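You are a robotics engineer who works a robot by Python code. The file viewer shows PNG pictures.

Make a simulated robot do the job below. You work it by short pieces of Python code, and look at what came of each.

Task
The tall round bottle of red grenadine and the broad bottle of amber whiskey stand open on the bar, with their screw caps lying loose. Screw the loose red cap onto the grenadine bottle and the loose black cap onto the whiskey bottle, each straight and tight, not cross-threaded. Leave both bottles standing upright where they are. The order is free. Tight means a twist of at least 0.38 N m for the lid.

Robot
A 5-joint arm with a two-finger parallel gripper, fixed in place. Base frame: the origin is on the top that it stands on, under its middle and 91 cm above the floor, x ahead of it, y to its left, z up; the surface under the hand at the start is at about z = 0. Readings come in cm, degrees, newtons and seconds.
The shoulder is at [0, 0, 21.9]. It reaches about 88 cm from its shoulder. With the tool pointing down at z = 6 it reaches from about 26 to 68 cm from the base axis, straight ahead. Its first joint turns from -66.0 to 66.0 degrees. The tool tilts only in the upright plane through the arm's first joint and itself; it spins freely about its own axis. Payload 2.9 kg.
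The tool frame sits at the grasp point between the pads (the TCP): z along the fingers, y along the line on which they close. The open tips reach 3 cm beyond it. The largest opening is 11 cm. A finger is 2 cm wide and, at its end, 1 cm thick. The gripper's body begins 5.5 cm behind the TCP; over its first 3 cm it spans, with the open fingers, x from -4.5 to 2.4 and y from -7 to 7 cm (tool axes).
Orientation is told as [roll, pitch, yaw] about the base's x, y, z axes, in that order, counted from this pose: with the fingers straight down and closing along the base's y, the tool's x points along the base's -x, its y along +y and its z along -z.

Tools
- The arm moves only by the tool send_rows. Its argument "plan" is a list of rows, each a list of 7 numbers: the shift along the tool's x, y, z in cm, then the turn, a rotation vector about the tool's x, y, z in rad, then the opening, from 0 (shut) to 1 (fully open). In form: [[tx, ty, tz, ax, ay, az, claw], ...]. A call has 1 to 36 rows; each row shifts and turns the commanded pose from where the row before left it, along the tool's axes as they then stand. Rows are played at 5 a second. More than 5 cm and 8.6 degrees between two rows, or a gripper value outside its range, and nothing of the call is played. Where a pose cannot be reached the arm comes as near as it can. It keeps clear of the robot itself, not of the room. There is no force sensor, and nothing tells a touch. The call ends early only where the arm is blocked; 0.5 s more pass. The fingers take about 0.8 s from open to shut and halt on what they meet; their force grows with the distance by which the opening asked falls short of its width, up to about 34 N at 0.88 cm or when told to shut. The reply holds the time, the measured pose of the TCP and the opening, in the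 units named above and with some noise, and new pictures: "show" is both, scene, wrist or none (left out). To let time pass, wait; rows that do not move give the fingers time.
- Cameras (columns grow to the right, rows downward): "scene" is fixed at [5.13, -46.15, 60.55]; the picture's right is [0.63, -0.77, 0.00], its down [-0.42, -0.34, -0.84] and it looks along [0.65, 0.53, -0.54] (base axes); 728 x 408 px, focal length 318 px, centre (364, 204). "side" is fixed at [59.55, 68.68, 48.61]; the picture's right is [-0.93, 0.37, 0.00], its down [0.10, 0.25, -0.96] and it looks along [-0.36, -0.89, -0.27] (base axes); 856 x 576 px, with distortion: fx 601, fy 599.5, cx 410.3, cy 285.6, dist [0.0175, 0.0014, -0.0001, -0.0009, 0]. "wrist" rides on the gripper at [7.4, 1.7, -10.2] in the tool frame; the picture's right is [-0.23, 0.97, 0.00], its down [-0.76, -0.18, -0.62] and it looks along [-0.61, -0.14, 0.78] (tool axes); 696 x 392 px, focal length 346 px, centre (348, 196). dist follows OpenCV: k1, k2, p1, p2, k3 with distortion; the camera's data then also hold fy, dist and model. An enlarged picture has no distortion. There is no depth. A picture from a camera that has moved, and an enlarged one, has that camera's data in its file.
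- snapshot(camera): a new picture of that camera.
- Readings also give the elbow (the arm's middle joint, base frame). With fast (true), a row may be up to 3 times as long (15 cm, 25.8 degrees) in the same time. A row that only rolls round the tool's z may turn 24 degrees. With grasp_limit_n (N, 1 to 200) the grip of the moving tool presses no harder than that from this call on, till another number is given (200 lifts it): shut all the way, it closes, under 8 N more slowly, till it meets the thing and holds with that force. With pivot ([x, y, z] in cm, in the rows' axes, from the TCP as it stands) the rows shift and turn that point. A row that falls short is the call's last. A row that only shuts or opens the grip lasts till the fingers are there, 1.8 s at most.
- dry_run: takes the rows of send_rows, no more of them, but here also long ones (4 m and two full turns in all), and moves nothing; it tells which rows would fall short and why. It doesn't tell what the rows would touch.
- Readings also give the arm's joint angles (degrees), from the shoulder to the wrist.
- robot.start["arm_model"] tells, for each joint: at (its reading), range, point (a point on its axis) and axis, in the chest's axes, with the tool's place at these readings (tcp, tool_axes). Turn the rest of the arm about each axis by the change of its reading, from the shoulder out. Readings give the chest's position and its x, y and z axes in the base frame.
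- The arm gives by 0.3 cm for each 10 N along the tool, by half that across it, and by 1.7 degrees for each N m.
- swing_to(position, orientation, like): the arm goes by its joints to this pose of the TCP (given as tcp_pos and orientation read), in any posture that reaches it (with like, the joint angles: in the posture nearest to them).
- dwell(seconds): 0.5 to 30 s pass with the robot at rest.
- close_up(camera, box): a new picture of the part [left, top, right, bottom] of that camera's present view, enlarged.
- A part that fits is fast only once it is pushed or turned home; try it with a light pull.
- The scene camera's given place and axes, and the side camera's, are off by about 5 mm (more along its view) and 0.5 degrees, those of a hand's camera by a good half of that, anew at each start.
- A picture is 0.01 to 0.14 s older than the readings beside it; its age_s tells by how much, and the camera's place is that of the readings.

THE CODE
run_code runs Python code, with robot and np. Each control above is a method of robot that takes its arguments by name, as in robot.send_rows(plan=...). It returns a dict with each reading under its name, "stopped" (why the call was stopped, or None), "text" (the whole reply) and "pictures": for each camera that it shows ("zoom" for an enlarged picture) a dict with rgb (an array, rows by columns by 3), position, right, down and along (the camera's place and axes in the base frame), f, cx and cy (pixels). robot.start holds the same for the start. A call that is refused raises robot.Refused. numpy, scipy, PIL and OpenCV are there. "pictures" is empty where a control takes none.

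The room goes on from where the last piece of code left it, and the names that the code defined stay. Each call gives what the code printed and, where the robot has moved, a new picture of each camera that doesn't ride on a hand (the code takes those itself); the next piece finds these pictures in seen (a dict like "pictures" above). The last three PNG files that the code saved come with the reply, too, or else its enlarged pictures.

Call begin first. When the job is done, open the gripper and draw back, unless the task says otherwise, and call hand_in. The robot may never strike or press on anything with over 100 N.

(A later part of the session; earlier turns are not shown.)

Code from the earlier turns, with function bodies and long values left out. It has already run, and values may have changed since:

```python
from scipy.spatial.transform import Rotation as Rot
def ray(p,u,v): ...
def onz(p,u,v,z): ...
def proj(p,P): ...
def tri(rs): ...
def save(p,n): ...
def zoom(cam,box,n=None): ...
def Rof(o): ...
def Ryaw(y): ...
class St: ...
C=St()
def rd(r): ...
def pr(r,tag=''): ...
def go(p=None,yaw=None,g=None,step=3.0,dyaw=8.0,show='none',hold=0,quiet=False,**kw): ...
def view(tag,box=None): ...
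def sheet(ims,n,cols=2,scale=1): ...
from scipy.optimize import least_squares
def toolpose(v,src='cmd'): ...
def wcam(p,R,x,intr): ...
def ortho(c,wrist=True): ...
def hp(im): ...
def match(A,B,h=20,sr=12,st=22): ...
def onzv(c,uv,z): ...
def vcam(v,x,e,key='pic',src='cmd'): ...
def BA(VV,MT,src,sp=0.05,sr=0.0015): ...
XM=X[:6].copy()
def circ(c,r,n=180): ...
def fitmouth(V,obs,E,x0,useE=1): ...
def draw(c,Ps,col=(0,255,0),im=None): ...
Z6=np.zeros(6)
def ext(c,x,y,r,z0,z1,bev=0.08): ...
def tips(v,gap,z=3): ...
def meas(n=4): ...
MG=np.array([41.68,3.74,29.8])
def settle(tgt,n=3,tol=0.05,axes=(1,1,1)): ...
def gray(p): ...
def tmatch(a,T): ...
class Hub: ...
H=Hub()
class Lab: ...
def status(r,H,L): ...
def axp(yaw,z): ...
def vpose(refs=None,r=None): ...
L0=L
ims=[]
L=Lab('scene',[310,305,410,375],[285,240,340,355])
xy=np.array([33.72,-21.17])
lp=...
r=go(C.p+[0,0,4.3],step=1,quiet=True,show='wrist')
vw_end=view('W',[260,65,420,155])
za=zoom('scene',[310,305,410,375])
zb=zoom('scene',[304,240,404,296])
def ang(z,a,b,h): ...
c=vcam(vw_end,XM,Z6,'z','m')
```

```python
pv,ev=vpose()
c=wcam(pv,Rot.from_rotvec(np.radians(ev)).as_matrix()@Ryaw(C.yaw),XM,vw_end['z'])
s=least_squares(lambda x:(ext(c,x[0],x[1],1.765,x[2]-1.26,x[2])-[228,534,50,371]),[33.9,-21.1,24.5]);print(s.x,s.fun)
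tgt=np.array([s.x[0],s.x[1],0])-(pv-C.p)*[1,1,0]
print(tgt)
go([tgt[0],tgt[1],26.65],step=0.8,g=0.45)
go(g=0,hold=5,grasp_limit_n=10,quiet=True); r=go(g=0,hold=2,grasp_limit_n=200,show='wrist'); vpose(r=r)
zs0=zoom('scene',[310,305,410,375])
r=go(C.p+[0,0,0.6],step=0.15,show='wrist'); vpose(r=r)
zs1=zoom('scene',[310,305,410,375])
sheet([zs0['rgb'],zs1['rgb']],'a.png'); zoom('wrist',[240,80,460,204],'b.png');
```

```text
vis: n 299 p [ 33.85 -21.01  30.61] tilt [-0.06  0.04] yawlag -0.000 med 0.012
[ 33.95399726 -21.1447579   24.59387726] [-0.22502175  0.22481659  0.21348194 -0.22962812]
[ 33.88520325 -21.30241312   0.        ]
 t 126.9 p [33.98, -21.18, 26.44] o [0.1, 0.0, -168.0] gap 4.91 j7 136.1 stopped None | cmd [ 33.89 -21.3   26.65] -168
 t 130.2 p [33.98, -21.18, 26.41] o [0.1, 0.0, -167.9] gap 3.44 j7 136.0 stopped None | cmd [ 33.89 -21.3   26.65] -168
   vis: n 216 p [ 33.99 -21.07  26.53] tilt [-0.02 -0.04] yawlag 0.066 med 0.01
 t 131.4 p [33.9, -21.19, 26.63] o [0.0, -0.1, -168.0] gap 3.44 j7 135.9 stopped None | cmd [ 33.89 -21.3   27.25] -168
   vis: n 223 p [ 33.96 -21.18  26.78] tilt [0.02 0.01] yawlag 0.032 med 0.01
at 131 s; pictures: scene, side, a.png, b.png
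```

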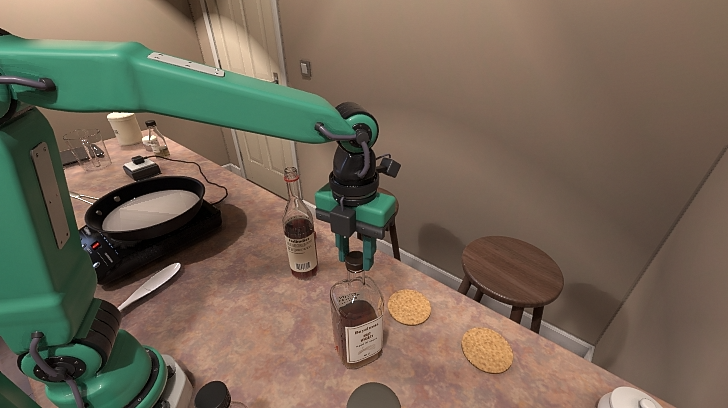

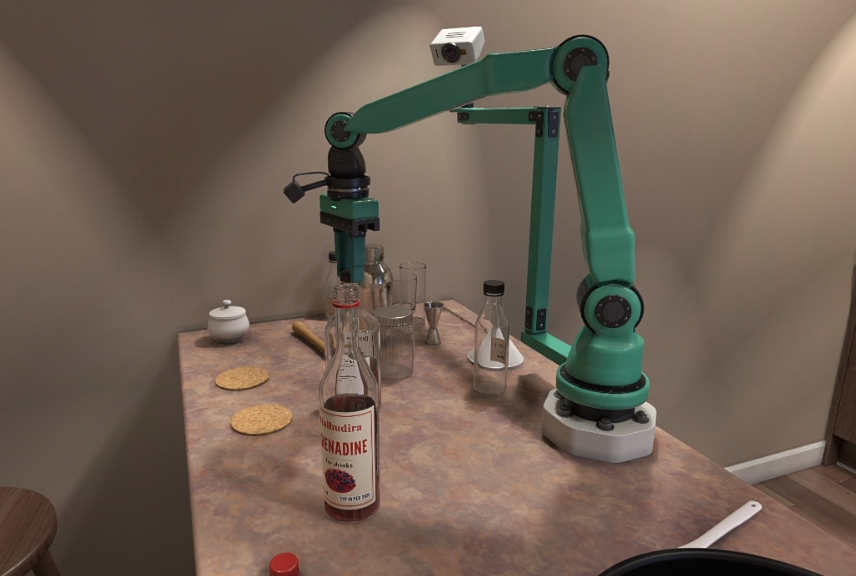

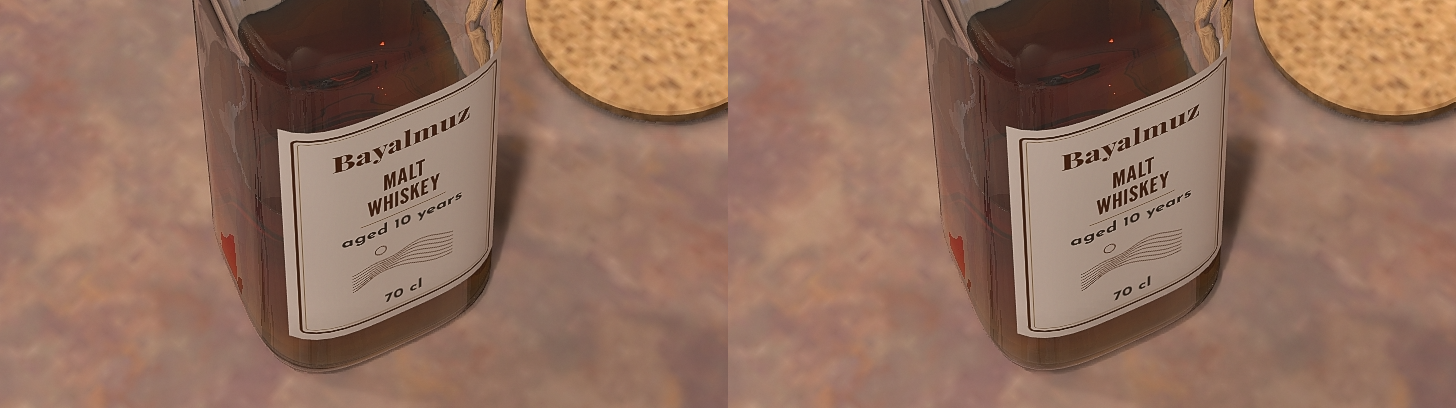

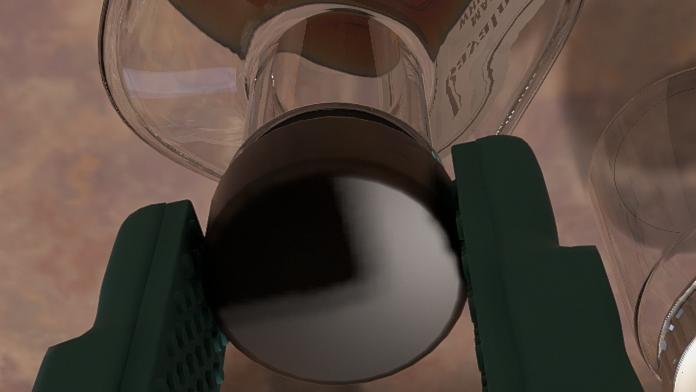

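```python
go([33.55,-21.2,27.3],yaw=C.yaw+25,dyaw=2.5,step=0.1)
r=go([33.55,-21.2,26.6],step=0.1,show='wrist'); vpose(r=r)
go(g=0.6,hold=4)
go(C.p+[0,0,4.3],step=1)
za=zoom('scene',[310,305,410,375]); zb=zoom('scene',[304,240,404,296])
sheet([L0.z['rgb'],za['rgb'],zb['rgb']],'a.png'); z=zoom('side',[305,240,405,307],'b.png')
```

```text
t 134.2 p [33.63, -21.1, 27.09] o [-0.1, 0.0, -143.2] gap 3.44 j7 110.9 stopped None | cmd [ 33.55 -21.2   27.3 ] -143
 t 136.0 p [33.58, -21.28, 26.52] o [-0.1, 0.0, -143.3] gap 3.44 j7 110.8 stopped None | cmd [ 33.55 -21.2   26.6 ] -143
   vis: n 121 p [ 33.64 -21.27  26.63] tilt [0.07 0.07] yawlag -0.193 med 0.009
 t 137.6 p [33.58, -21.28, 26.48] o [-0.1, 0.0, -143.3] gap 6.62 j7 110.8 stopped None | cmd [ 33.55 -21.2   26.6 ] -143
 t 139.1 p [33.63, -21.07, 30.64] o [0.0, 0.0, -143.3] gap 6.62 j7 111.0 stopped None | cmd [ 33.55 -21.2   30.9 ] -143
at 139 s; pictures: scene, side, a.png, b.png
```

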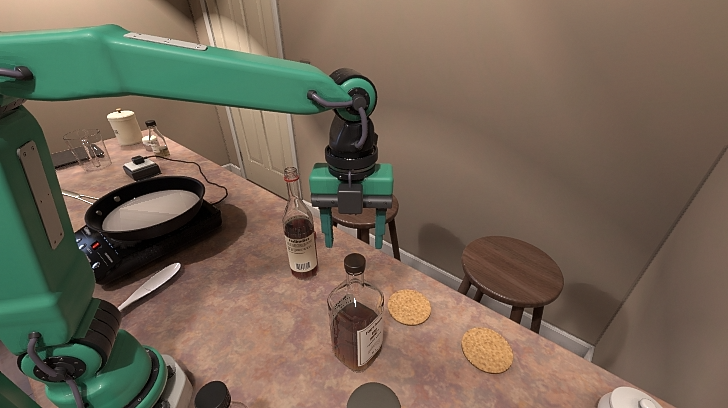

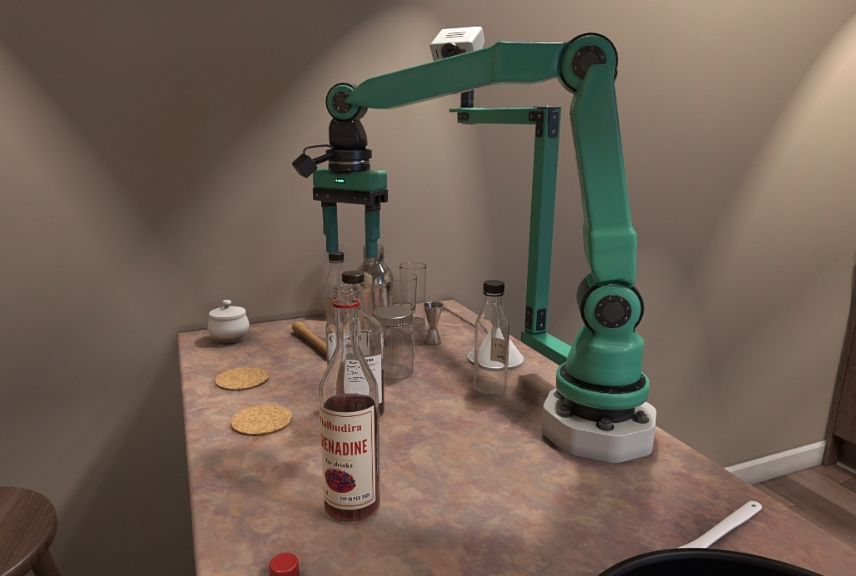

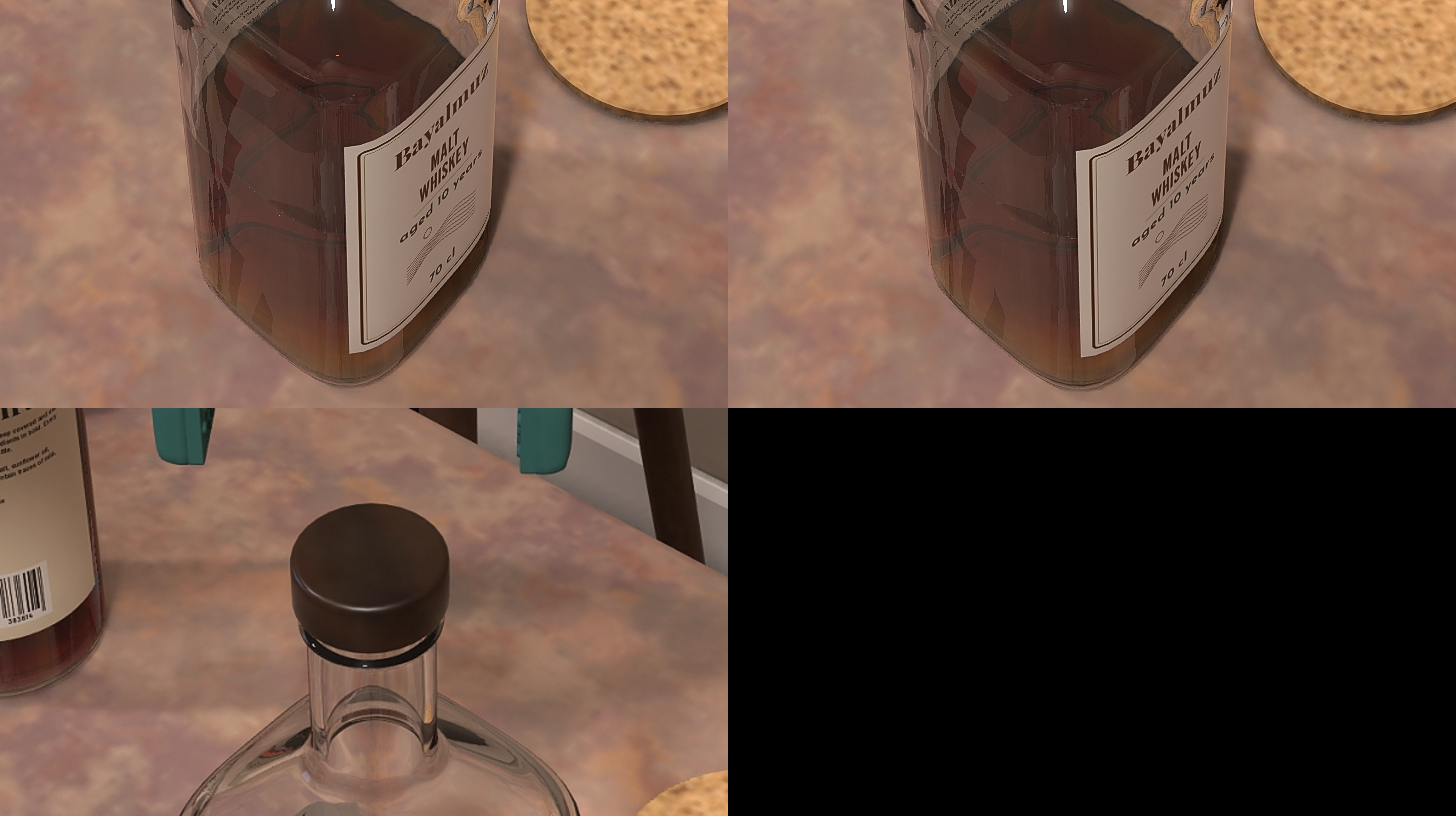

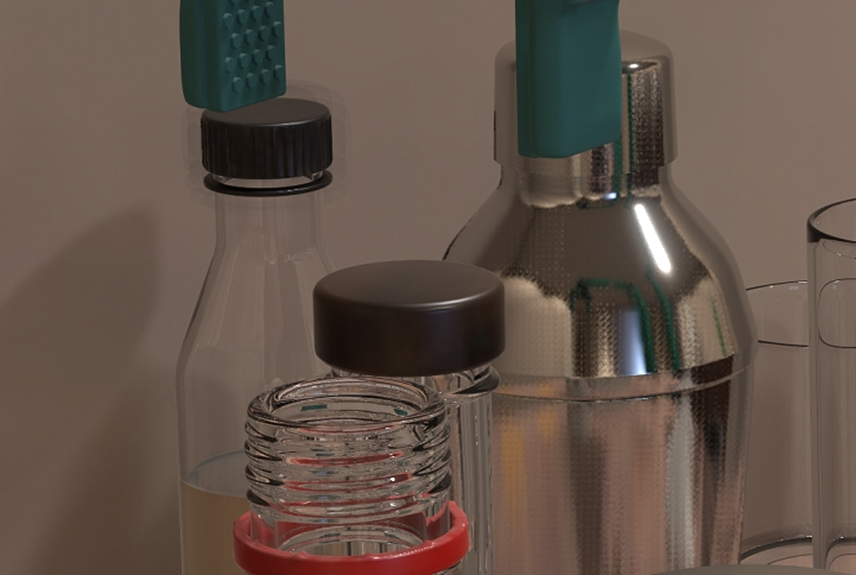

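```python
go([33.55,-21.2,42],quiet=True)
go([44,0,42],yaw=-120,quiet=True)
az=np.arctan2(68.68,59.55)
go([50*np.cos(az),50*np.sin(az),40],yaw=-100,quiet=True)
r=go([50*np.cos(az),50*np.sin(az),24]); print(r['elbow'],r['joint angles'])
```

```text
t 148.1 p [32.89, 37.84, 23.77] o [-0.1, -0.2, -100.1] gap 6.62 j7 149.2 stopped None | cmd [32.76 37.78 24.  ] -100
[10.99, 12.88, 51.31] [-49.1, 25.0, 0.0, 82.7, 0.0, 72.6, 149.2]
at 148 s; pictures: scene, side
```

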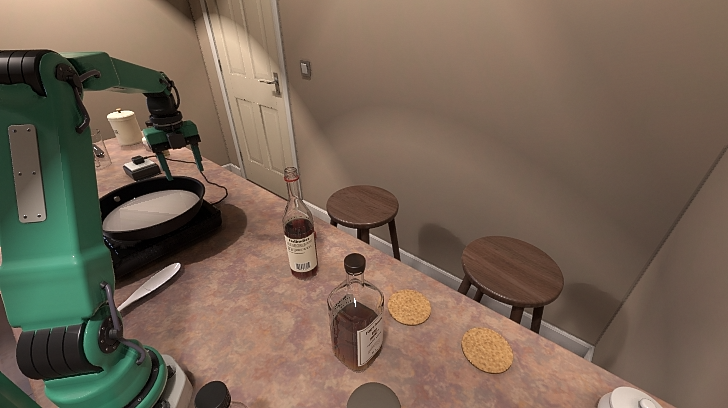

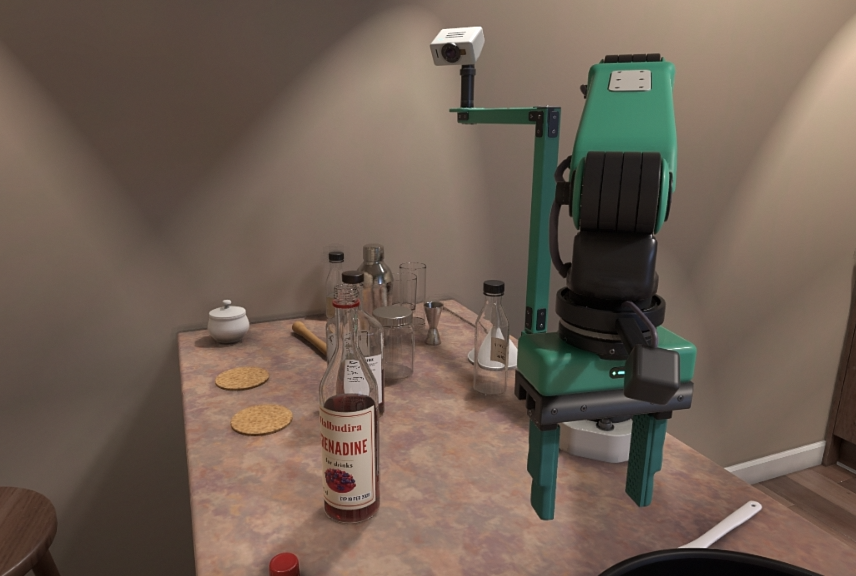

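```python
go([50*np.cos(az),50*np.sin(az),30],quiet=True)
capR=np.array([51.95,12.55,0]); a=np.arctan2(capR[1],capR[0]); tg=np.array([-np.sin(a),np.cos(a),0])
gc=capR+3.2*tg; print(gc,np.degrees(a))
go([gc[0]-1.5,gc[1]+5,30],yaw=13.6,g=1,quiet=True)
go([gc[0],gc[1],16],quiet=True)
go([gc[0],gc[1],10],step=1.5)
v=view('R',[160,50,380,174]); pv,ev=vpose(); save(v['z'],'a.png'); save(v['pic'],'b.png'); vr=v
```

```text
[51.19856501 15.66052173  0.        ] 13.581215076111734
 t 155.6 p [51.49, 15.7, 9.72] o [0.0, 0.1, 13.3] gap 11.04 j7 3.8 stopped None | cmd [51.2  15.66 10.  ] 13.6
   vis: n 19 p [51.3  15.79  9.91] tilt [-0.43  0.06] yawlag -0.162 med 0.023
at 157 s; pictures: scene, side, a.png, b.png
```

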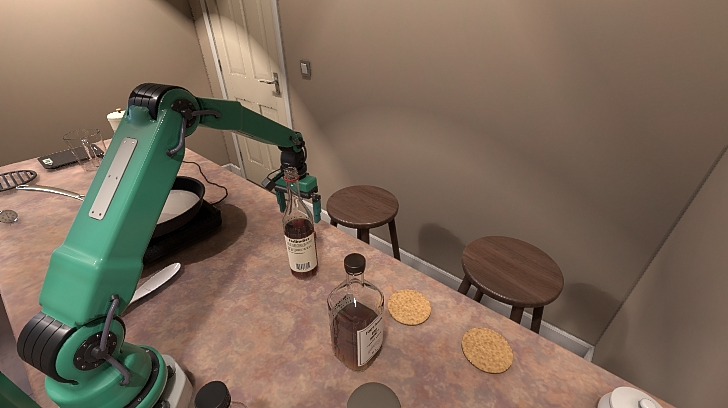

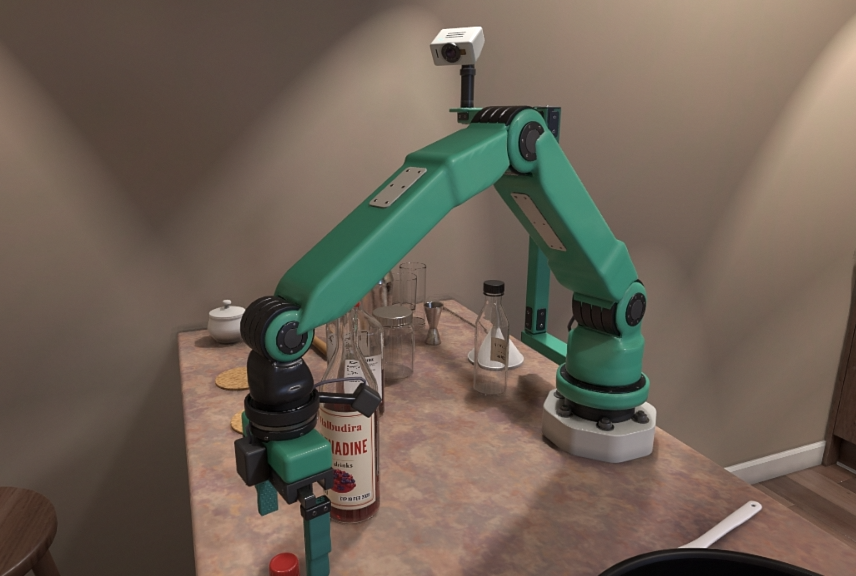

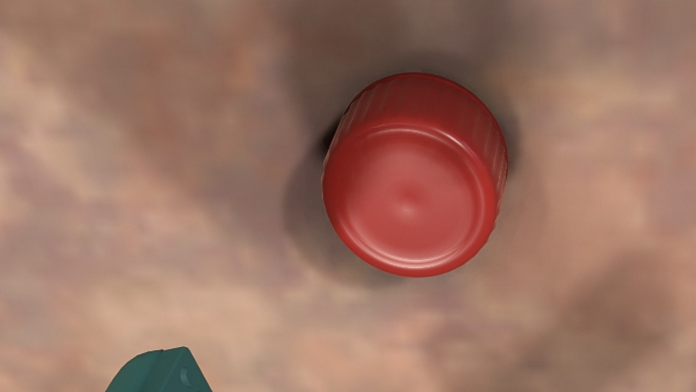

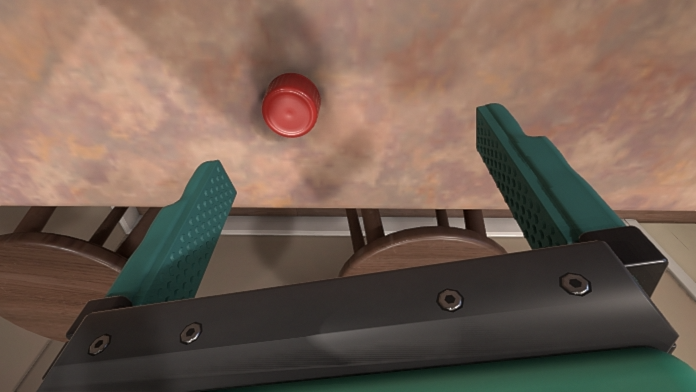

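```python
c=vcam(vr,XM,Z6,'z')
s=least_squares(lambda x:ext(c,x[0],x[1],x[2],0,x[3],0.15)-[322,508,72,277],[52,12.5,1.6,1.9]);print(s.x,s.fun)
xr=s.x; print('in tool',Ryaw(C.yaw).T@(np.r_[xr[:2],0]-C.p), 'edge',onz(vcam(vr,XM,Z6),350,207,0))
off=Ryaw(C.yaw).T@(np.r_[xr[:2],0]-C.p)
gc2=C.p+Ryaw(C.yaw)@np.array([off[0],0,0])
go([gc2[0],gc2[1],6],step=1.0)
go([gc2[0],gc2[1],3.55],step=0.6)
v=view('R',[150,80,450,249]); c2=vcam(v,XM,Z6,'z')
sheet([draw(c,[circ([xr[0],xr[1],0],xr[2]),circ([xr[0],xr[1],xr[3]],xr[2]-.15)]),draw(c2,[circ([xr[0],xr[1],0],xr[2]),circ([xr[0],xr[1],xr[3]],xr[2]-.15)])],'a.png')
```

```text
[51.71814289 12.58099671  1.57292158  2.01984871] [-9.66338121e-13 -5.68434189e-14 -5.68434189e-14  2.27373675e-13]
in tool [ 0.21911658 -3.11535287 10.        ] edge [60.21017398 16.07982621  0.        ]
 t 158.0 p [51.34, 15.61, 5.86] o [0.0, 0.1, 13.3] gap 11.04 j7 3.6 stopped None | cmd [50.99 15.61  6.  ] 13.6
 t 159.4 p [51.33, 15.6, 3.43] o [0.0, 0.2, 13.3] gap 11.04 j7 3.7 stopped None | cmd [50.99 15.61  3.55] 13.6
at 160 s; pictures: scene, side, a.png
```

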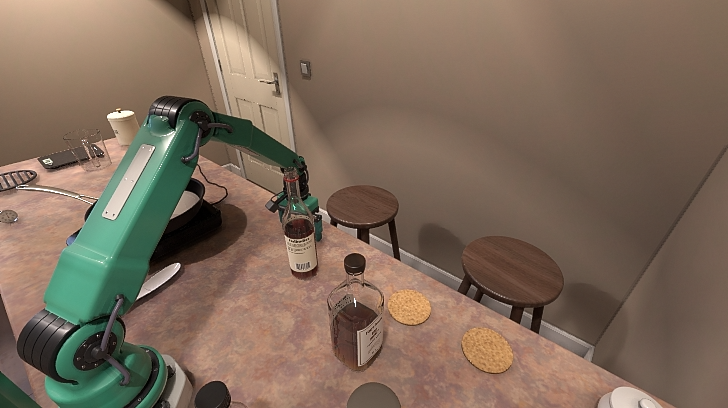

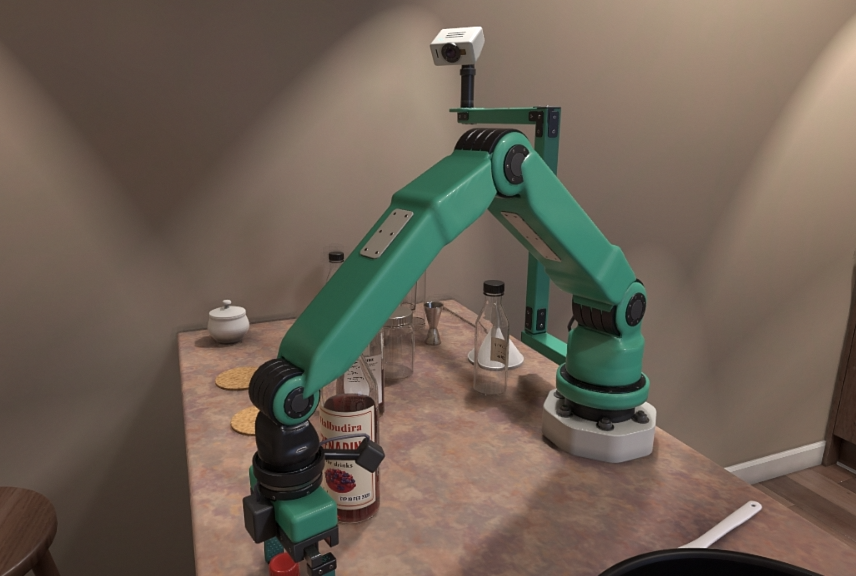

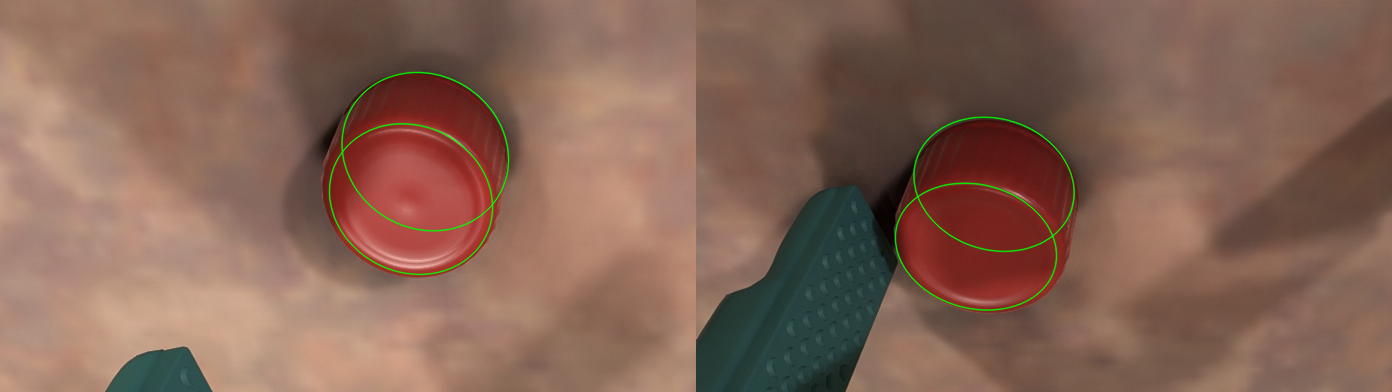

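```python
rows=[[0,0,0,0,0,0,float(g)] for g in np.linspace(0.96,0.32,18)]
r=robot.send_rows(plan=rows); C.g=0.32; pr(r)
r=go(g=0.42,hold=2)
v=view('R',[240,100,460,224]); c=vcam(v,XM,Z6,'z')
pa=C.p
sheet([c['rgb'],draw(c,[circ([pa[0],pa[1],0],xr[2]),circ([pa[0],pa[1],xr[3]],xr[2]-.15)])],'a.png')
```

```text
t 163.9 p [51.33, 15.6, 3.41] o [0.0, 0.1, 13.3] gap 3.5 j7 3.7 stopped None | cmd [50.99 15.61  3.55] 13.6
 t 164.9 p [51.33, 15.6, 3.41] o [0.0, 0.1, 13.3] gap 4.61 j7 3.7 stopped None | cmd [50.99 15.61  3.55] 13.6
at 165 s; pictures: scene, side, a.png
```

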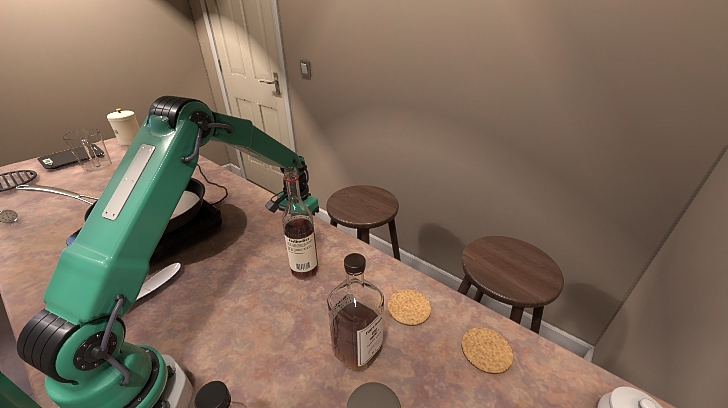

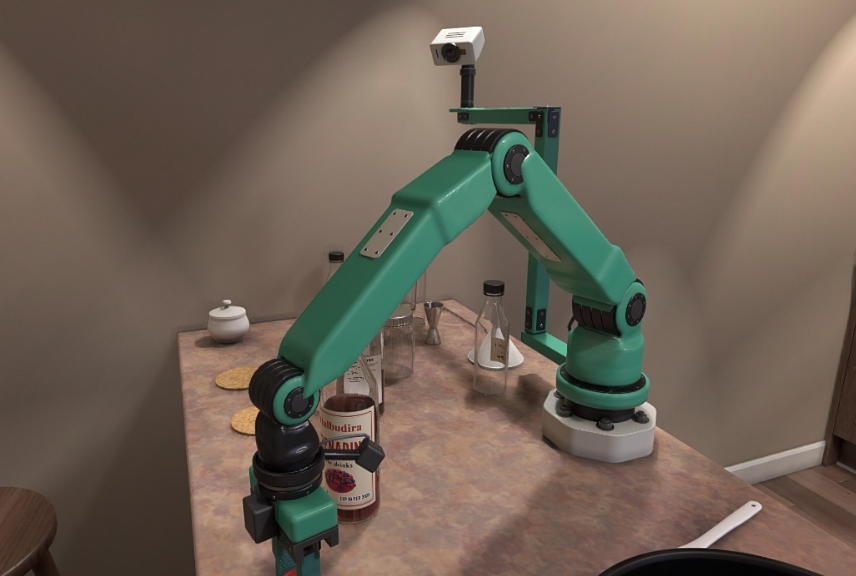

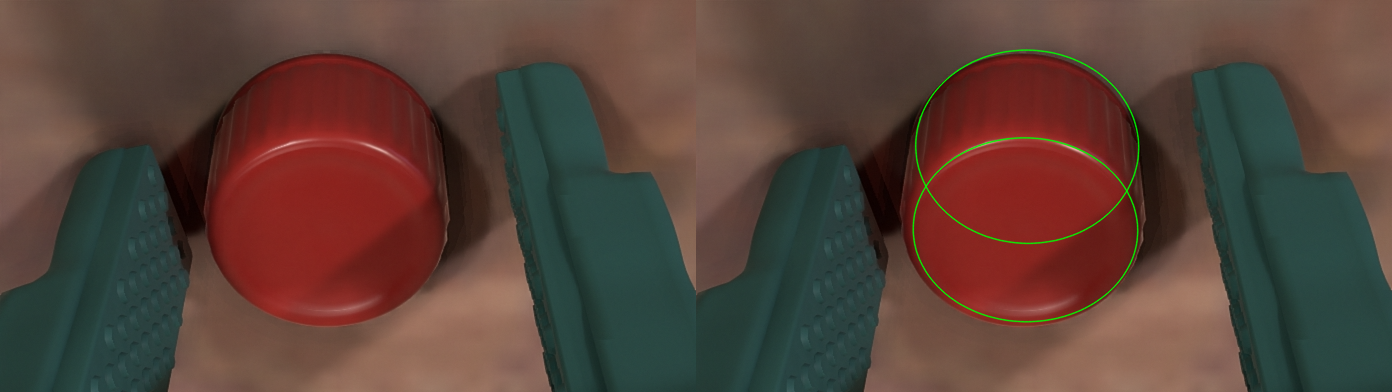

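```python
go(g=0,hold=5,grasp_limit_n=10,quiet=True); r=go(g=0,hold=2,grasp_limit_n=200)
v0=view('R',[240,100,460,224])
go(C.p+[0,0,2],step=0.7,quiet=True)
go(C.p+[-0.5,2,12],step=2.5,quiet=True)
go([C.p[0],C.p[1],38],step=3,quiet=True)
go([MG[0],MG[1],38],yaw=100,dyaw=8,step=2,quiet=True)
go([MG[0],MG[1],36],yaw=170,dyaw=8)
go([MG[0],MG[1],34.0],step=0.6)
v=view('G',[240,80,460,204]); v1=view('R',[240,100,460,224]); pv,ev=vpose()
c=vcam(v,XM,Z6,'z','m')
sheet([v0['z']['rgb'],v1['z']['rgb'],c['rgb']],'a.png')
z=zoom('side',[295,255,395,322],'b.png')
z=zoom('scene',[241,140,341,196],'c.png')
```

```text
t 168.7 p [51.33, 15.6, 3.41] o [0.0, 0.1, 13.3] gap 3.14 j7 3.7 stopped None | cmd [50.99 15.61  3.55] 13.6
 t 179.1 p [41.9, 3.67, 35.77] o [0.0, 0.1, 169.9] gap 3.14 j7 -164.9 stopped None | cmd [41.68  3.74 36.  ] 170
 t 180.4 p [41.93, 3.7, 33.82] o [0.0, 0.0, 169.9] gap 3.14 j7 -164.8 stopped None | cmd [41.68  3.74 34.  ] 170
   vis: n 178 p [41.86  3.68 33.93] tilt [0.05 0.04] yawlag -0.174 med 0.008
at 182 s; pictures: scene, side, a.png, b.png, c.png
```

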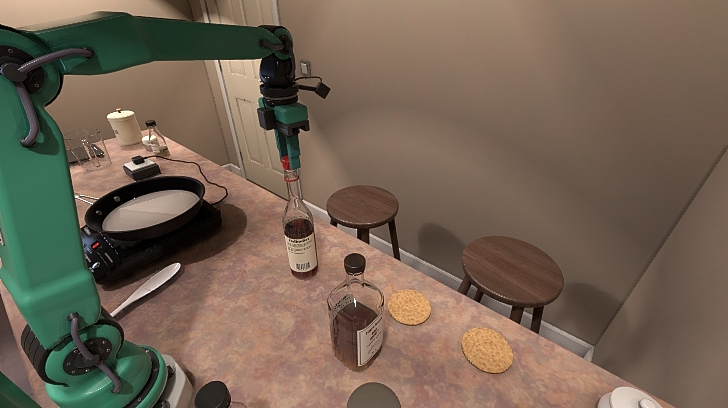

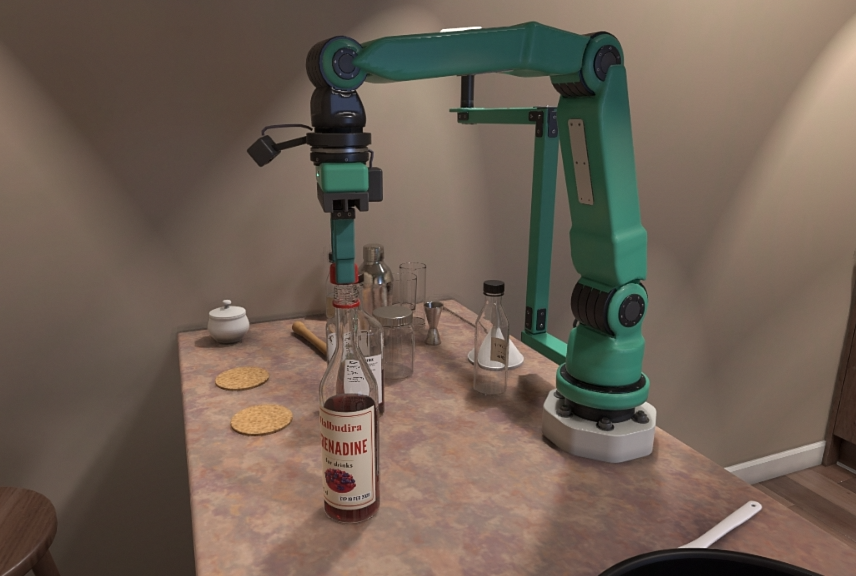

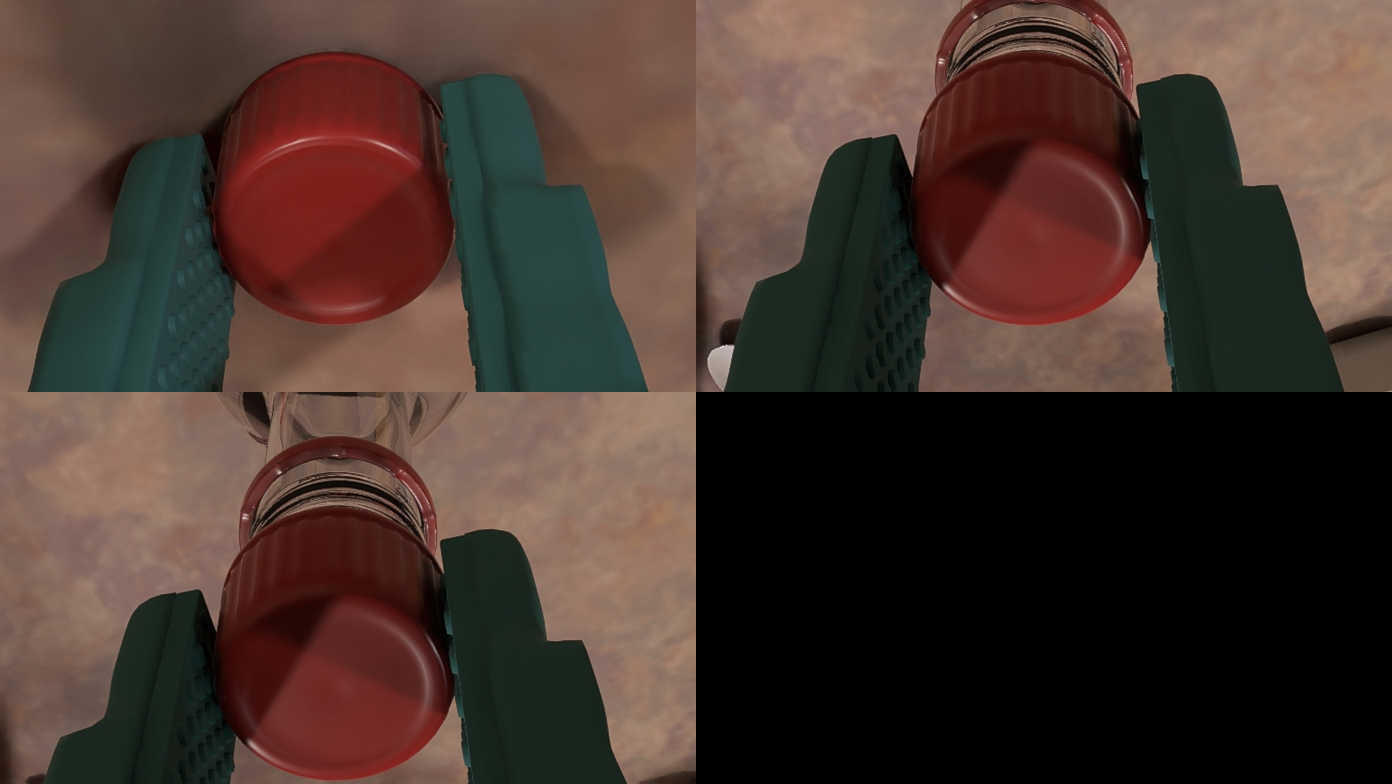

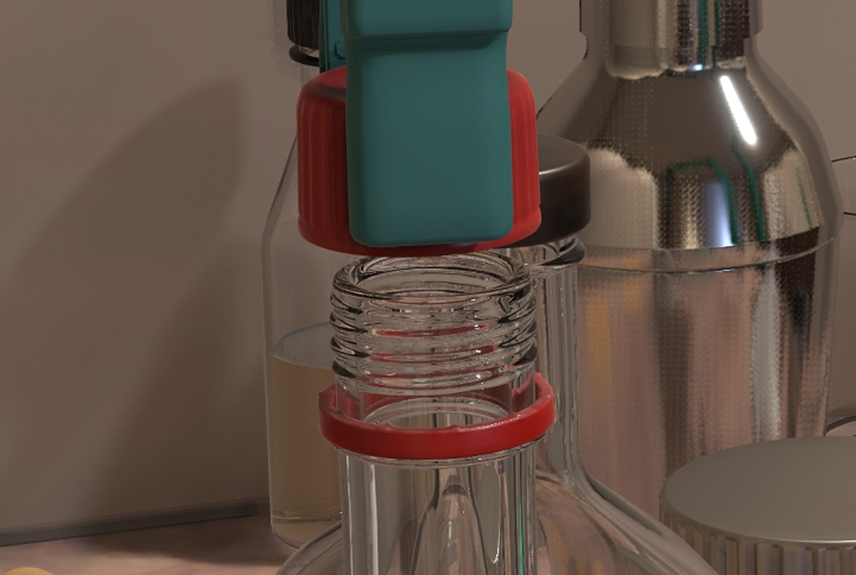

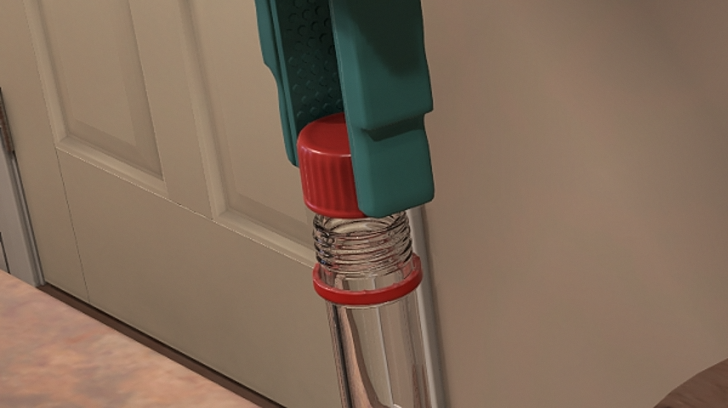

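```python
go([41.51,3.79,34.0],step=0.2)
ims=[]
for y in [170,80,-10,170]:
    r=go(yaw=y,dyaw=8,show='wrist',quiet=True); vpose(r=r)
    ims.append(zoom('side',[295,255,395,322])['rgb'][:500,200:700])
sheet(ims,'a.png')
```

```text
t 182.6 p [41.74, 3.84, 33.85] o [0.0, 0.1, 169.9] gap 3.14 j7 -164.6 stopped None | cmd [41.51  3.79 34.  ] 170
   vis: n 177 p [41.62  3.81 33.94] tilt [0.05 0.03] yawlag -0.167 med 0.007
   vis: n 118 p [41.69  3.66 34.01] tilt [ 0.06 -0.08] yawlag -0.049 med 0.01
   vis: n 152 p [41.78  3.79 34.01] tilt [0.06 0.12] yawlag -0.089 med 0.034
   vis: n 177 p [41.61  3.63 33.89] tilt [0.05 0.07] yawlag -0.290 med 0.008
at 194 s; pictures: scene, side, a.png
```

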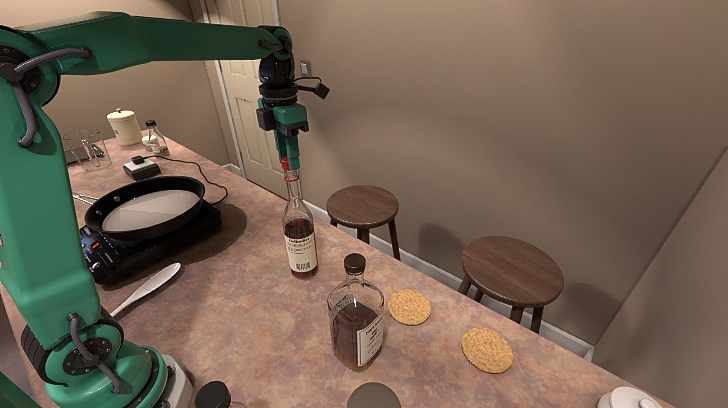

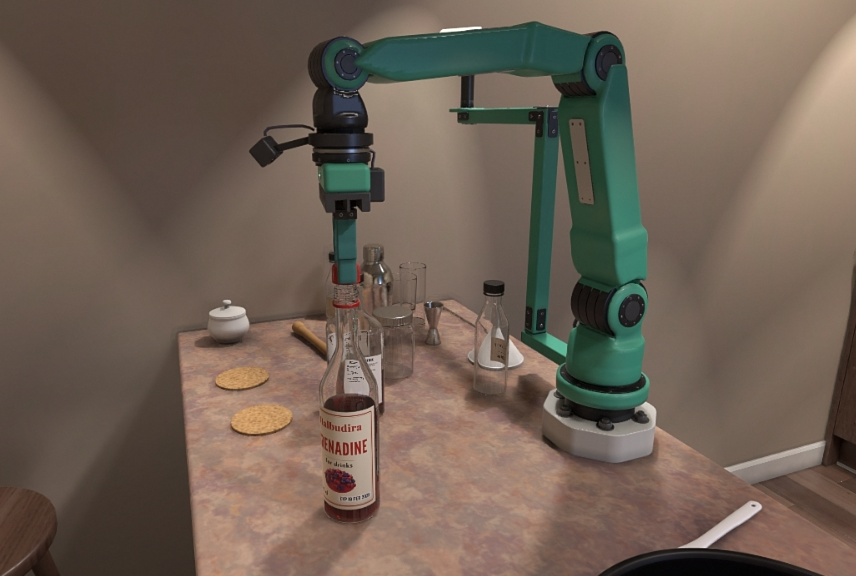

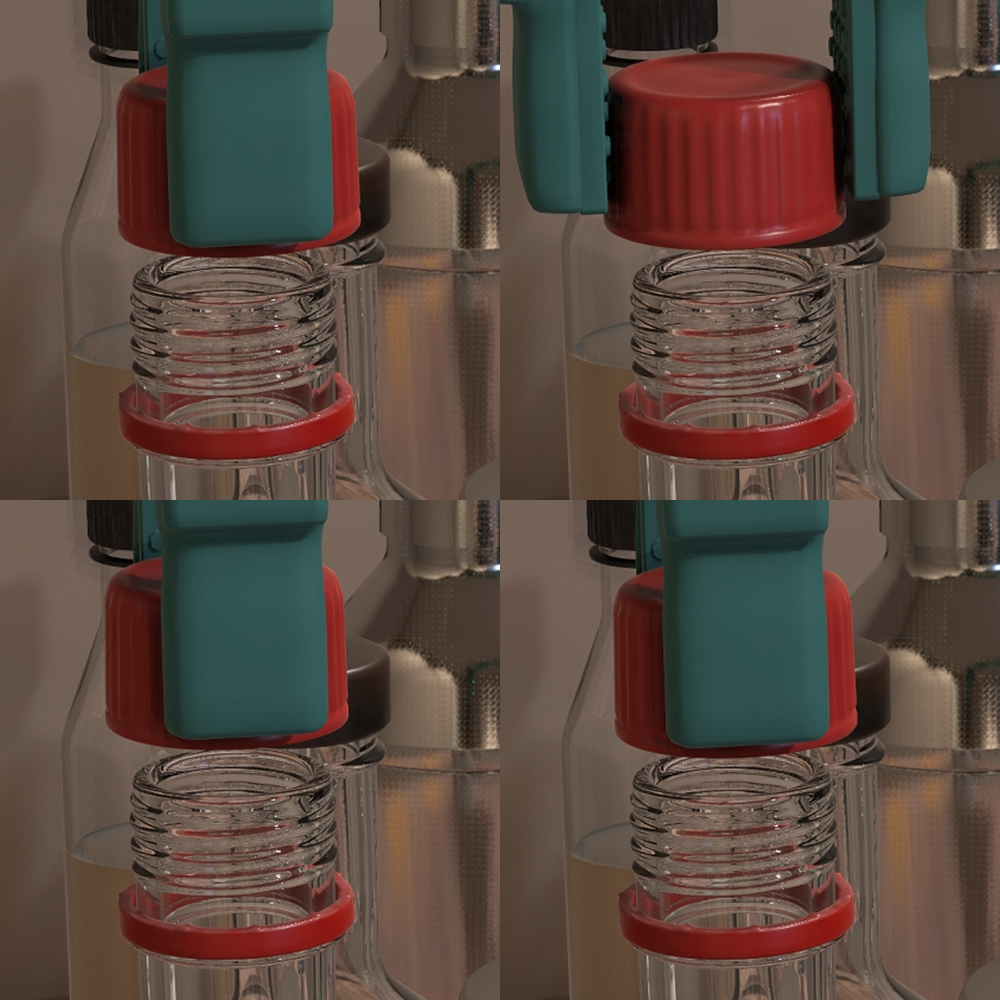

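```python
xy=np.array([41.58,3.85])
r=go([*xy,33.7],step=0.2,show='wrist'); vpose(r=r)
H=Hub()
LG=Lab('side',[295,440,405,514],[330,150,560,400]); save(LG.z,'c.png')
ims=[]
for zc in np.arange(33.5,31.0,-0.2):
    r=go([*xy,zc],quiet=True); r=robot.dwell(seconds=0.5)
    h,l,lag=status(r,H,LG)
    ims.append(zoom('side',[295,255,395,322])['rgb'][:500,250:620])
    if h[0]-zc>0.33: break
sheet(ims[-8:],'a.png',cols=4); zoom('wrist',[240,80,460,204],'b.png');
```

```text
t 194.8 p [41.79, 3.85, 33.7] o [0.1, 0.0, 169.6] gap 3.14 j7 -164.5 stopped None | cmd [41.58  3.85 33.7 ] 170
   vis: n 178 p [41.75  3.77 33.68] tilt [0.05 0.13] yawlag -0.321 med 0.007
yaw 170 zc 33.50 hub 33.412 lat -0.04 F~-3 | lag -0.4 j7 -164.5 p [41.75, 3.81, 33.37] [0.1, 0.0] 3.14 lab [-0.  0.  1.]
yaw 170 zc 33.30 hub 33.317 lat 0.06 F~1 | lag -0.4 j7 -164.3 p [41.69, 4.07, 33.29] [0.1, 0.0] 3.14 lab [-0. -0.  1.]
yaw 170 zc 33.10 hub 33.282 lat 0.08 F~6 | lag -0.4 j7 -164.3 p [41.69, 4.06, 33.25] [0.1, 0.0] 3.14 lab [-0.01 -0.01  1.  ]
yaw 170 zc 32.90 hub 33.271 lat 0.12 F~12 | lag -0.2 j7 -164.3 p [41.77, 3.96, 33.24] [0.0, 0.2] 3.14 lab [-0.05  0.01  1.  ]
at 199 s; pictures: scene, side, c.png, a.png, b.png
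```

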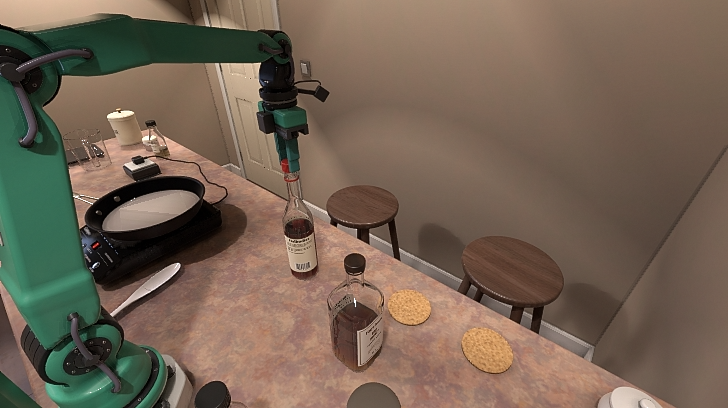

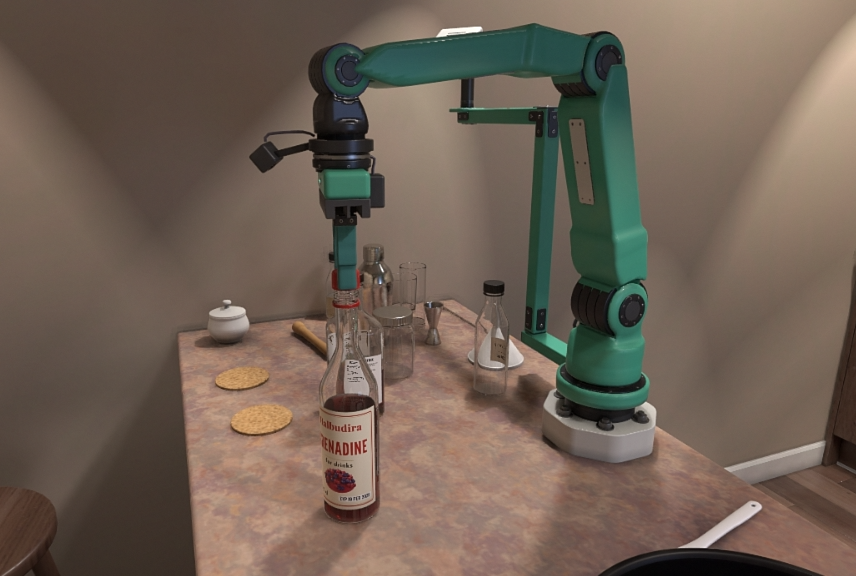

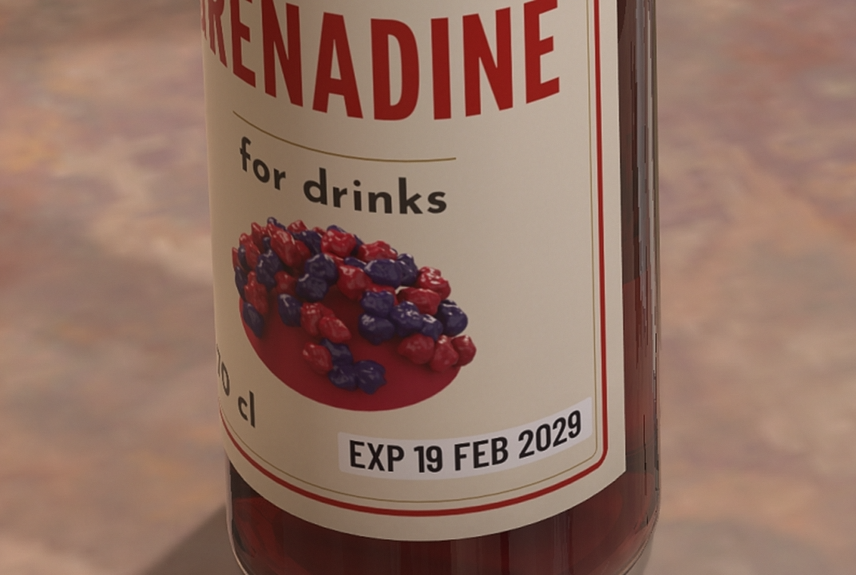

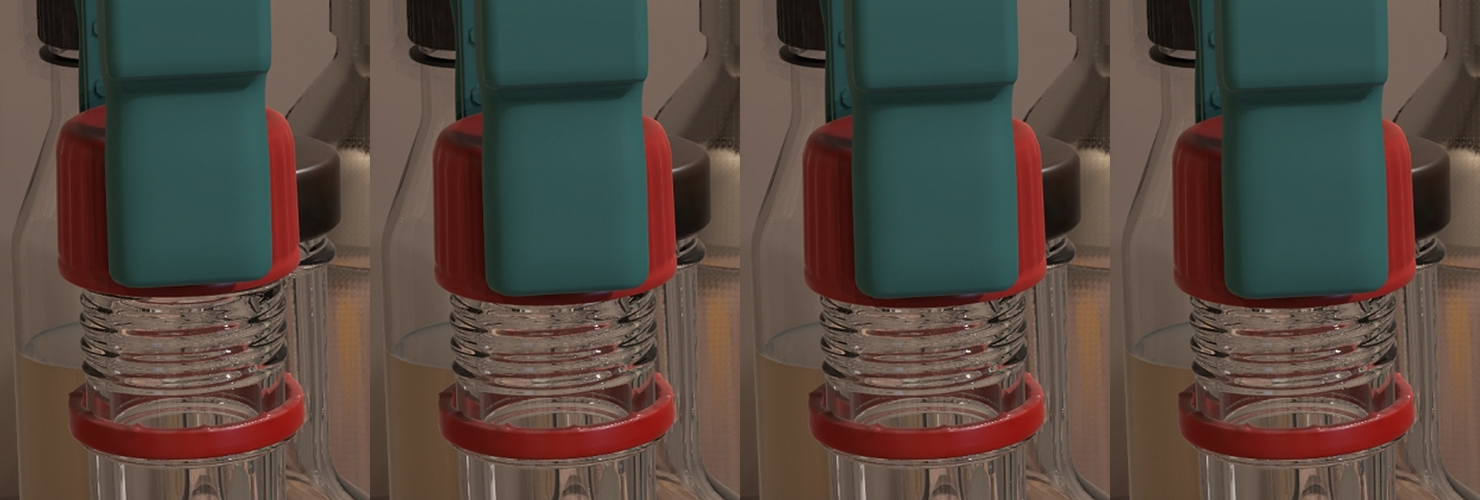

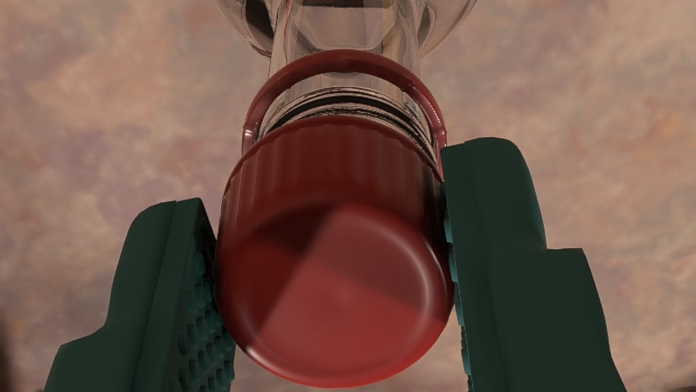

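```python
go([*xy,33.5],step=0.2,quiet=True)
xy=np.array([41.58,3.68])
r=go([*xy,33.5],step=0.2,show='wrist'); pv,ev=vpose(r=r)
for i in range(3):
    e=np.array([41.69,3.74])-pv[:2]
    if np.abs(e).max()<0.05: break
    xy=xy+0.7*e
    r=go([*xy,33.5],step=0.2,show='wrist'); pv,ev=vpose(r=r)
ims=[];iw=[]
for zc in np.arange(33.3,31.0,-0.2):
    r=go([*xy,zc],quiet=True); r=robot.dwell(seconds=0.5)
    h,l,lag=status(r,H,LG)
    ims.append(zoom('side',[295,255,395,322])['rgb'][:500,250:620])
    if h[0]-zc>0.28: break
sheet(ims[-8:],'a.png',cols=4); zoom('wrist',[240,80,460,204],'b.png'); vpose();
```

```text
t 200.7 p [41.85, 3.85, 33.37] o [0.1, 0.0, 169.7] gap 3.14 j7 -164.5 stopped None | cmd [41.58  3.68 33.5 ] 170
   vis: n 176 p [41.8   3.74 33.37] tilt [0.05 0.09] yawlag -0.341 med 0.007
 t 201.2 p [41.73, 3.8, 33.24] o [0.1, 0.0, 169.7] gap 3.14 j7 -164.6 stopped None | cmd [41.51  3.68 33.5 ] 170
   vis: n 176 p [41.69  3.68 33.35] tilt [0.05 0.08] yawlag -0.355 med 0.008
 t 201.8 p [41.77, 3.88, 33.36] o [0.1, 0.0, 169.7] gap 3.14 j7 -164.5 stopped None | cmd [41.5   3.72 33.5 ] 170
   vis: n 177 p [41.68  3.71 33.42] tilt [0.06 0.09] yawlag -0.338 med 0.008
yaw 170 zc 33.30 hub 33.180 lat 0.03 F~-4 | lag -0.3 j7 -164.5 p [41.67, 3.77, 32.96] [0.1, 0.0] 3.14 lab [-0.01 -0.    1.  ]
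yaw 170 zc 33.10 hub 32.976 lat 0.04 F~-4 | lag -0.3 j7 -164.5 p [41.67, 3.75, 32.93] [0.1, 0.0] 3.14 lab [-0.01 -0.    1.  ]
yaw 170 zc 32.90 hub 32.869 lat 0.04 F~-1 | lag -0.3 j7 -164.5 p [41.78, 3.7, 32.97] [0.1, 0.0] 3.14 lab [-0.01 -0.    1.  ]
yaw 170 zc 32.70 hub 32.566 lat 0.01 F~-4 | lag -0.3 j7 -164.7 p [41.58, 3.66, 32.52] [0.1, 0.0] 3.14 lab [-0.08 -1.02  1.  ]
yaw 170 zc 32.50 hub 32.395 lat 0.05 F~-3 | lag -0.3 j7 -164.6 p [41.66, 3.61, 32.3] [0.1, 0.0] 3.14 lab [-0.02 -0.06  1.  ]
yaw 170 zc 32.30 hub 32.217 lat 0.14 F~-3 | lag -0.3 j7 -164.5 p [41.66, 3.78, 32.2] [0.1, 0.1] 3.14 lab [ 0.31 -0.11  1.  ]
yaw 170 zc 32.10 hub 32.017 lat 0.12 F~-3 | lag -0.3 j7 -164.5 p [41.53, 3.79, 31.91] [0.1, 0.0] 3.14 lab [ 1.84 -0.81  1.  ]
yaw 170 zc 31.90 hub 31.930 lat 0.18 F~1 | lag -0.3 j7 -164.6 p [41.49, 3.73, 31.78] [0.0, 0.1] 3.14 lab [ 2.74 -2.16  1.  ]
yaw 170 zc 31.70 hub 31.927 lat 0.12 F~8 | lag -0.3 j7 -164.6 p [41.53, 3.75, 31.78] [0.0, 0.1] 3.14 lab [ 2.04 -1.33  1.  ]
yaw 170 zc 31.50 hub 31.929 lat 0.15 F~14 | lag -0.3 j7 -164.6 p [41.51, 3.72, 31.78] [0.0, 0.1] 3.14 lab [ 2.17 -1.99  1.  ]
   vis: n 159 p [41.63  3.68 31.92] tilt [ 0.05 -0.15] yawlag -0.327 med 0.007
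at 213 s; pictures: scene, side, a.png, b.png
```

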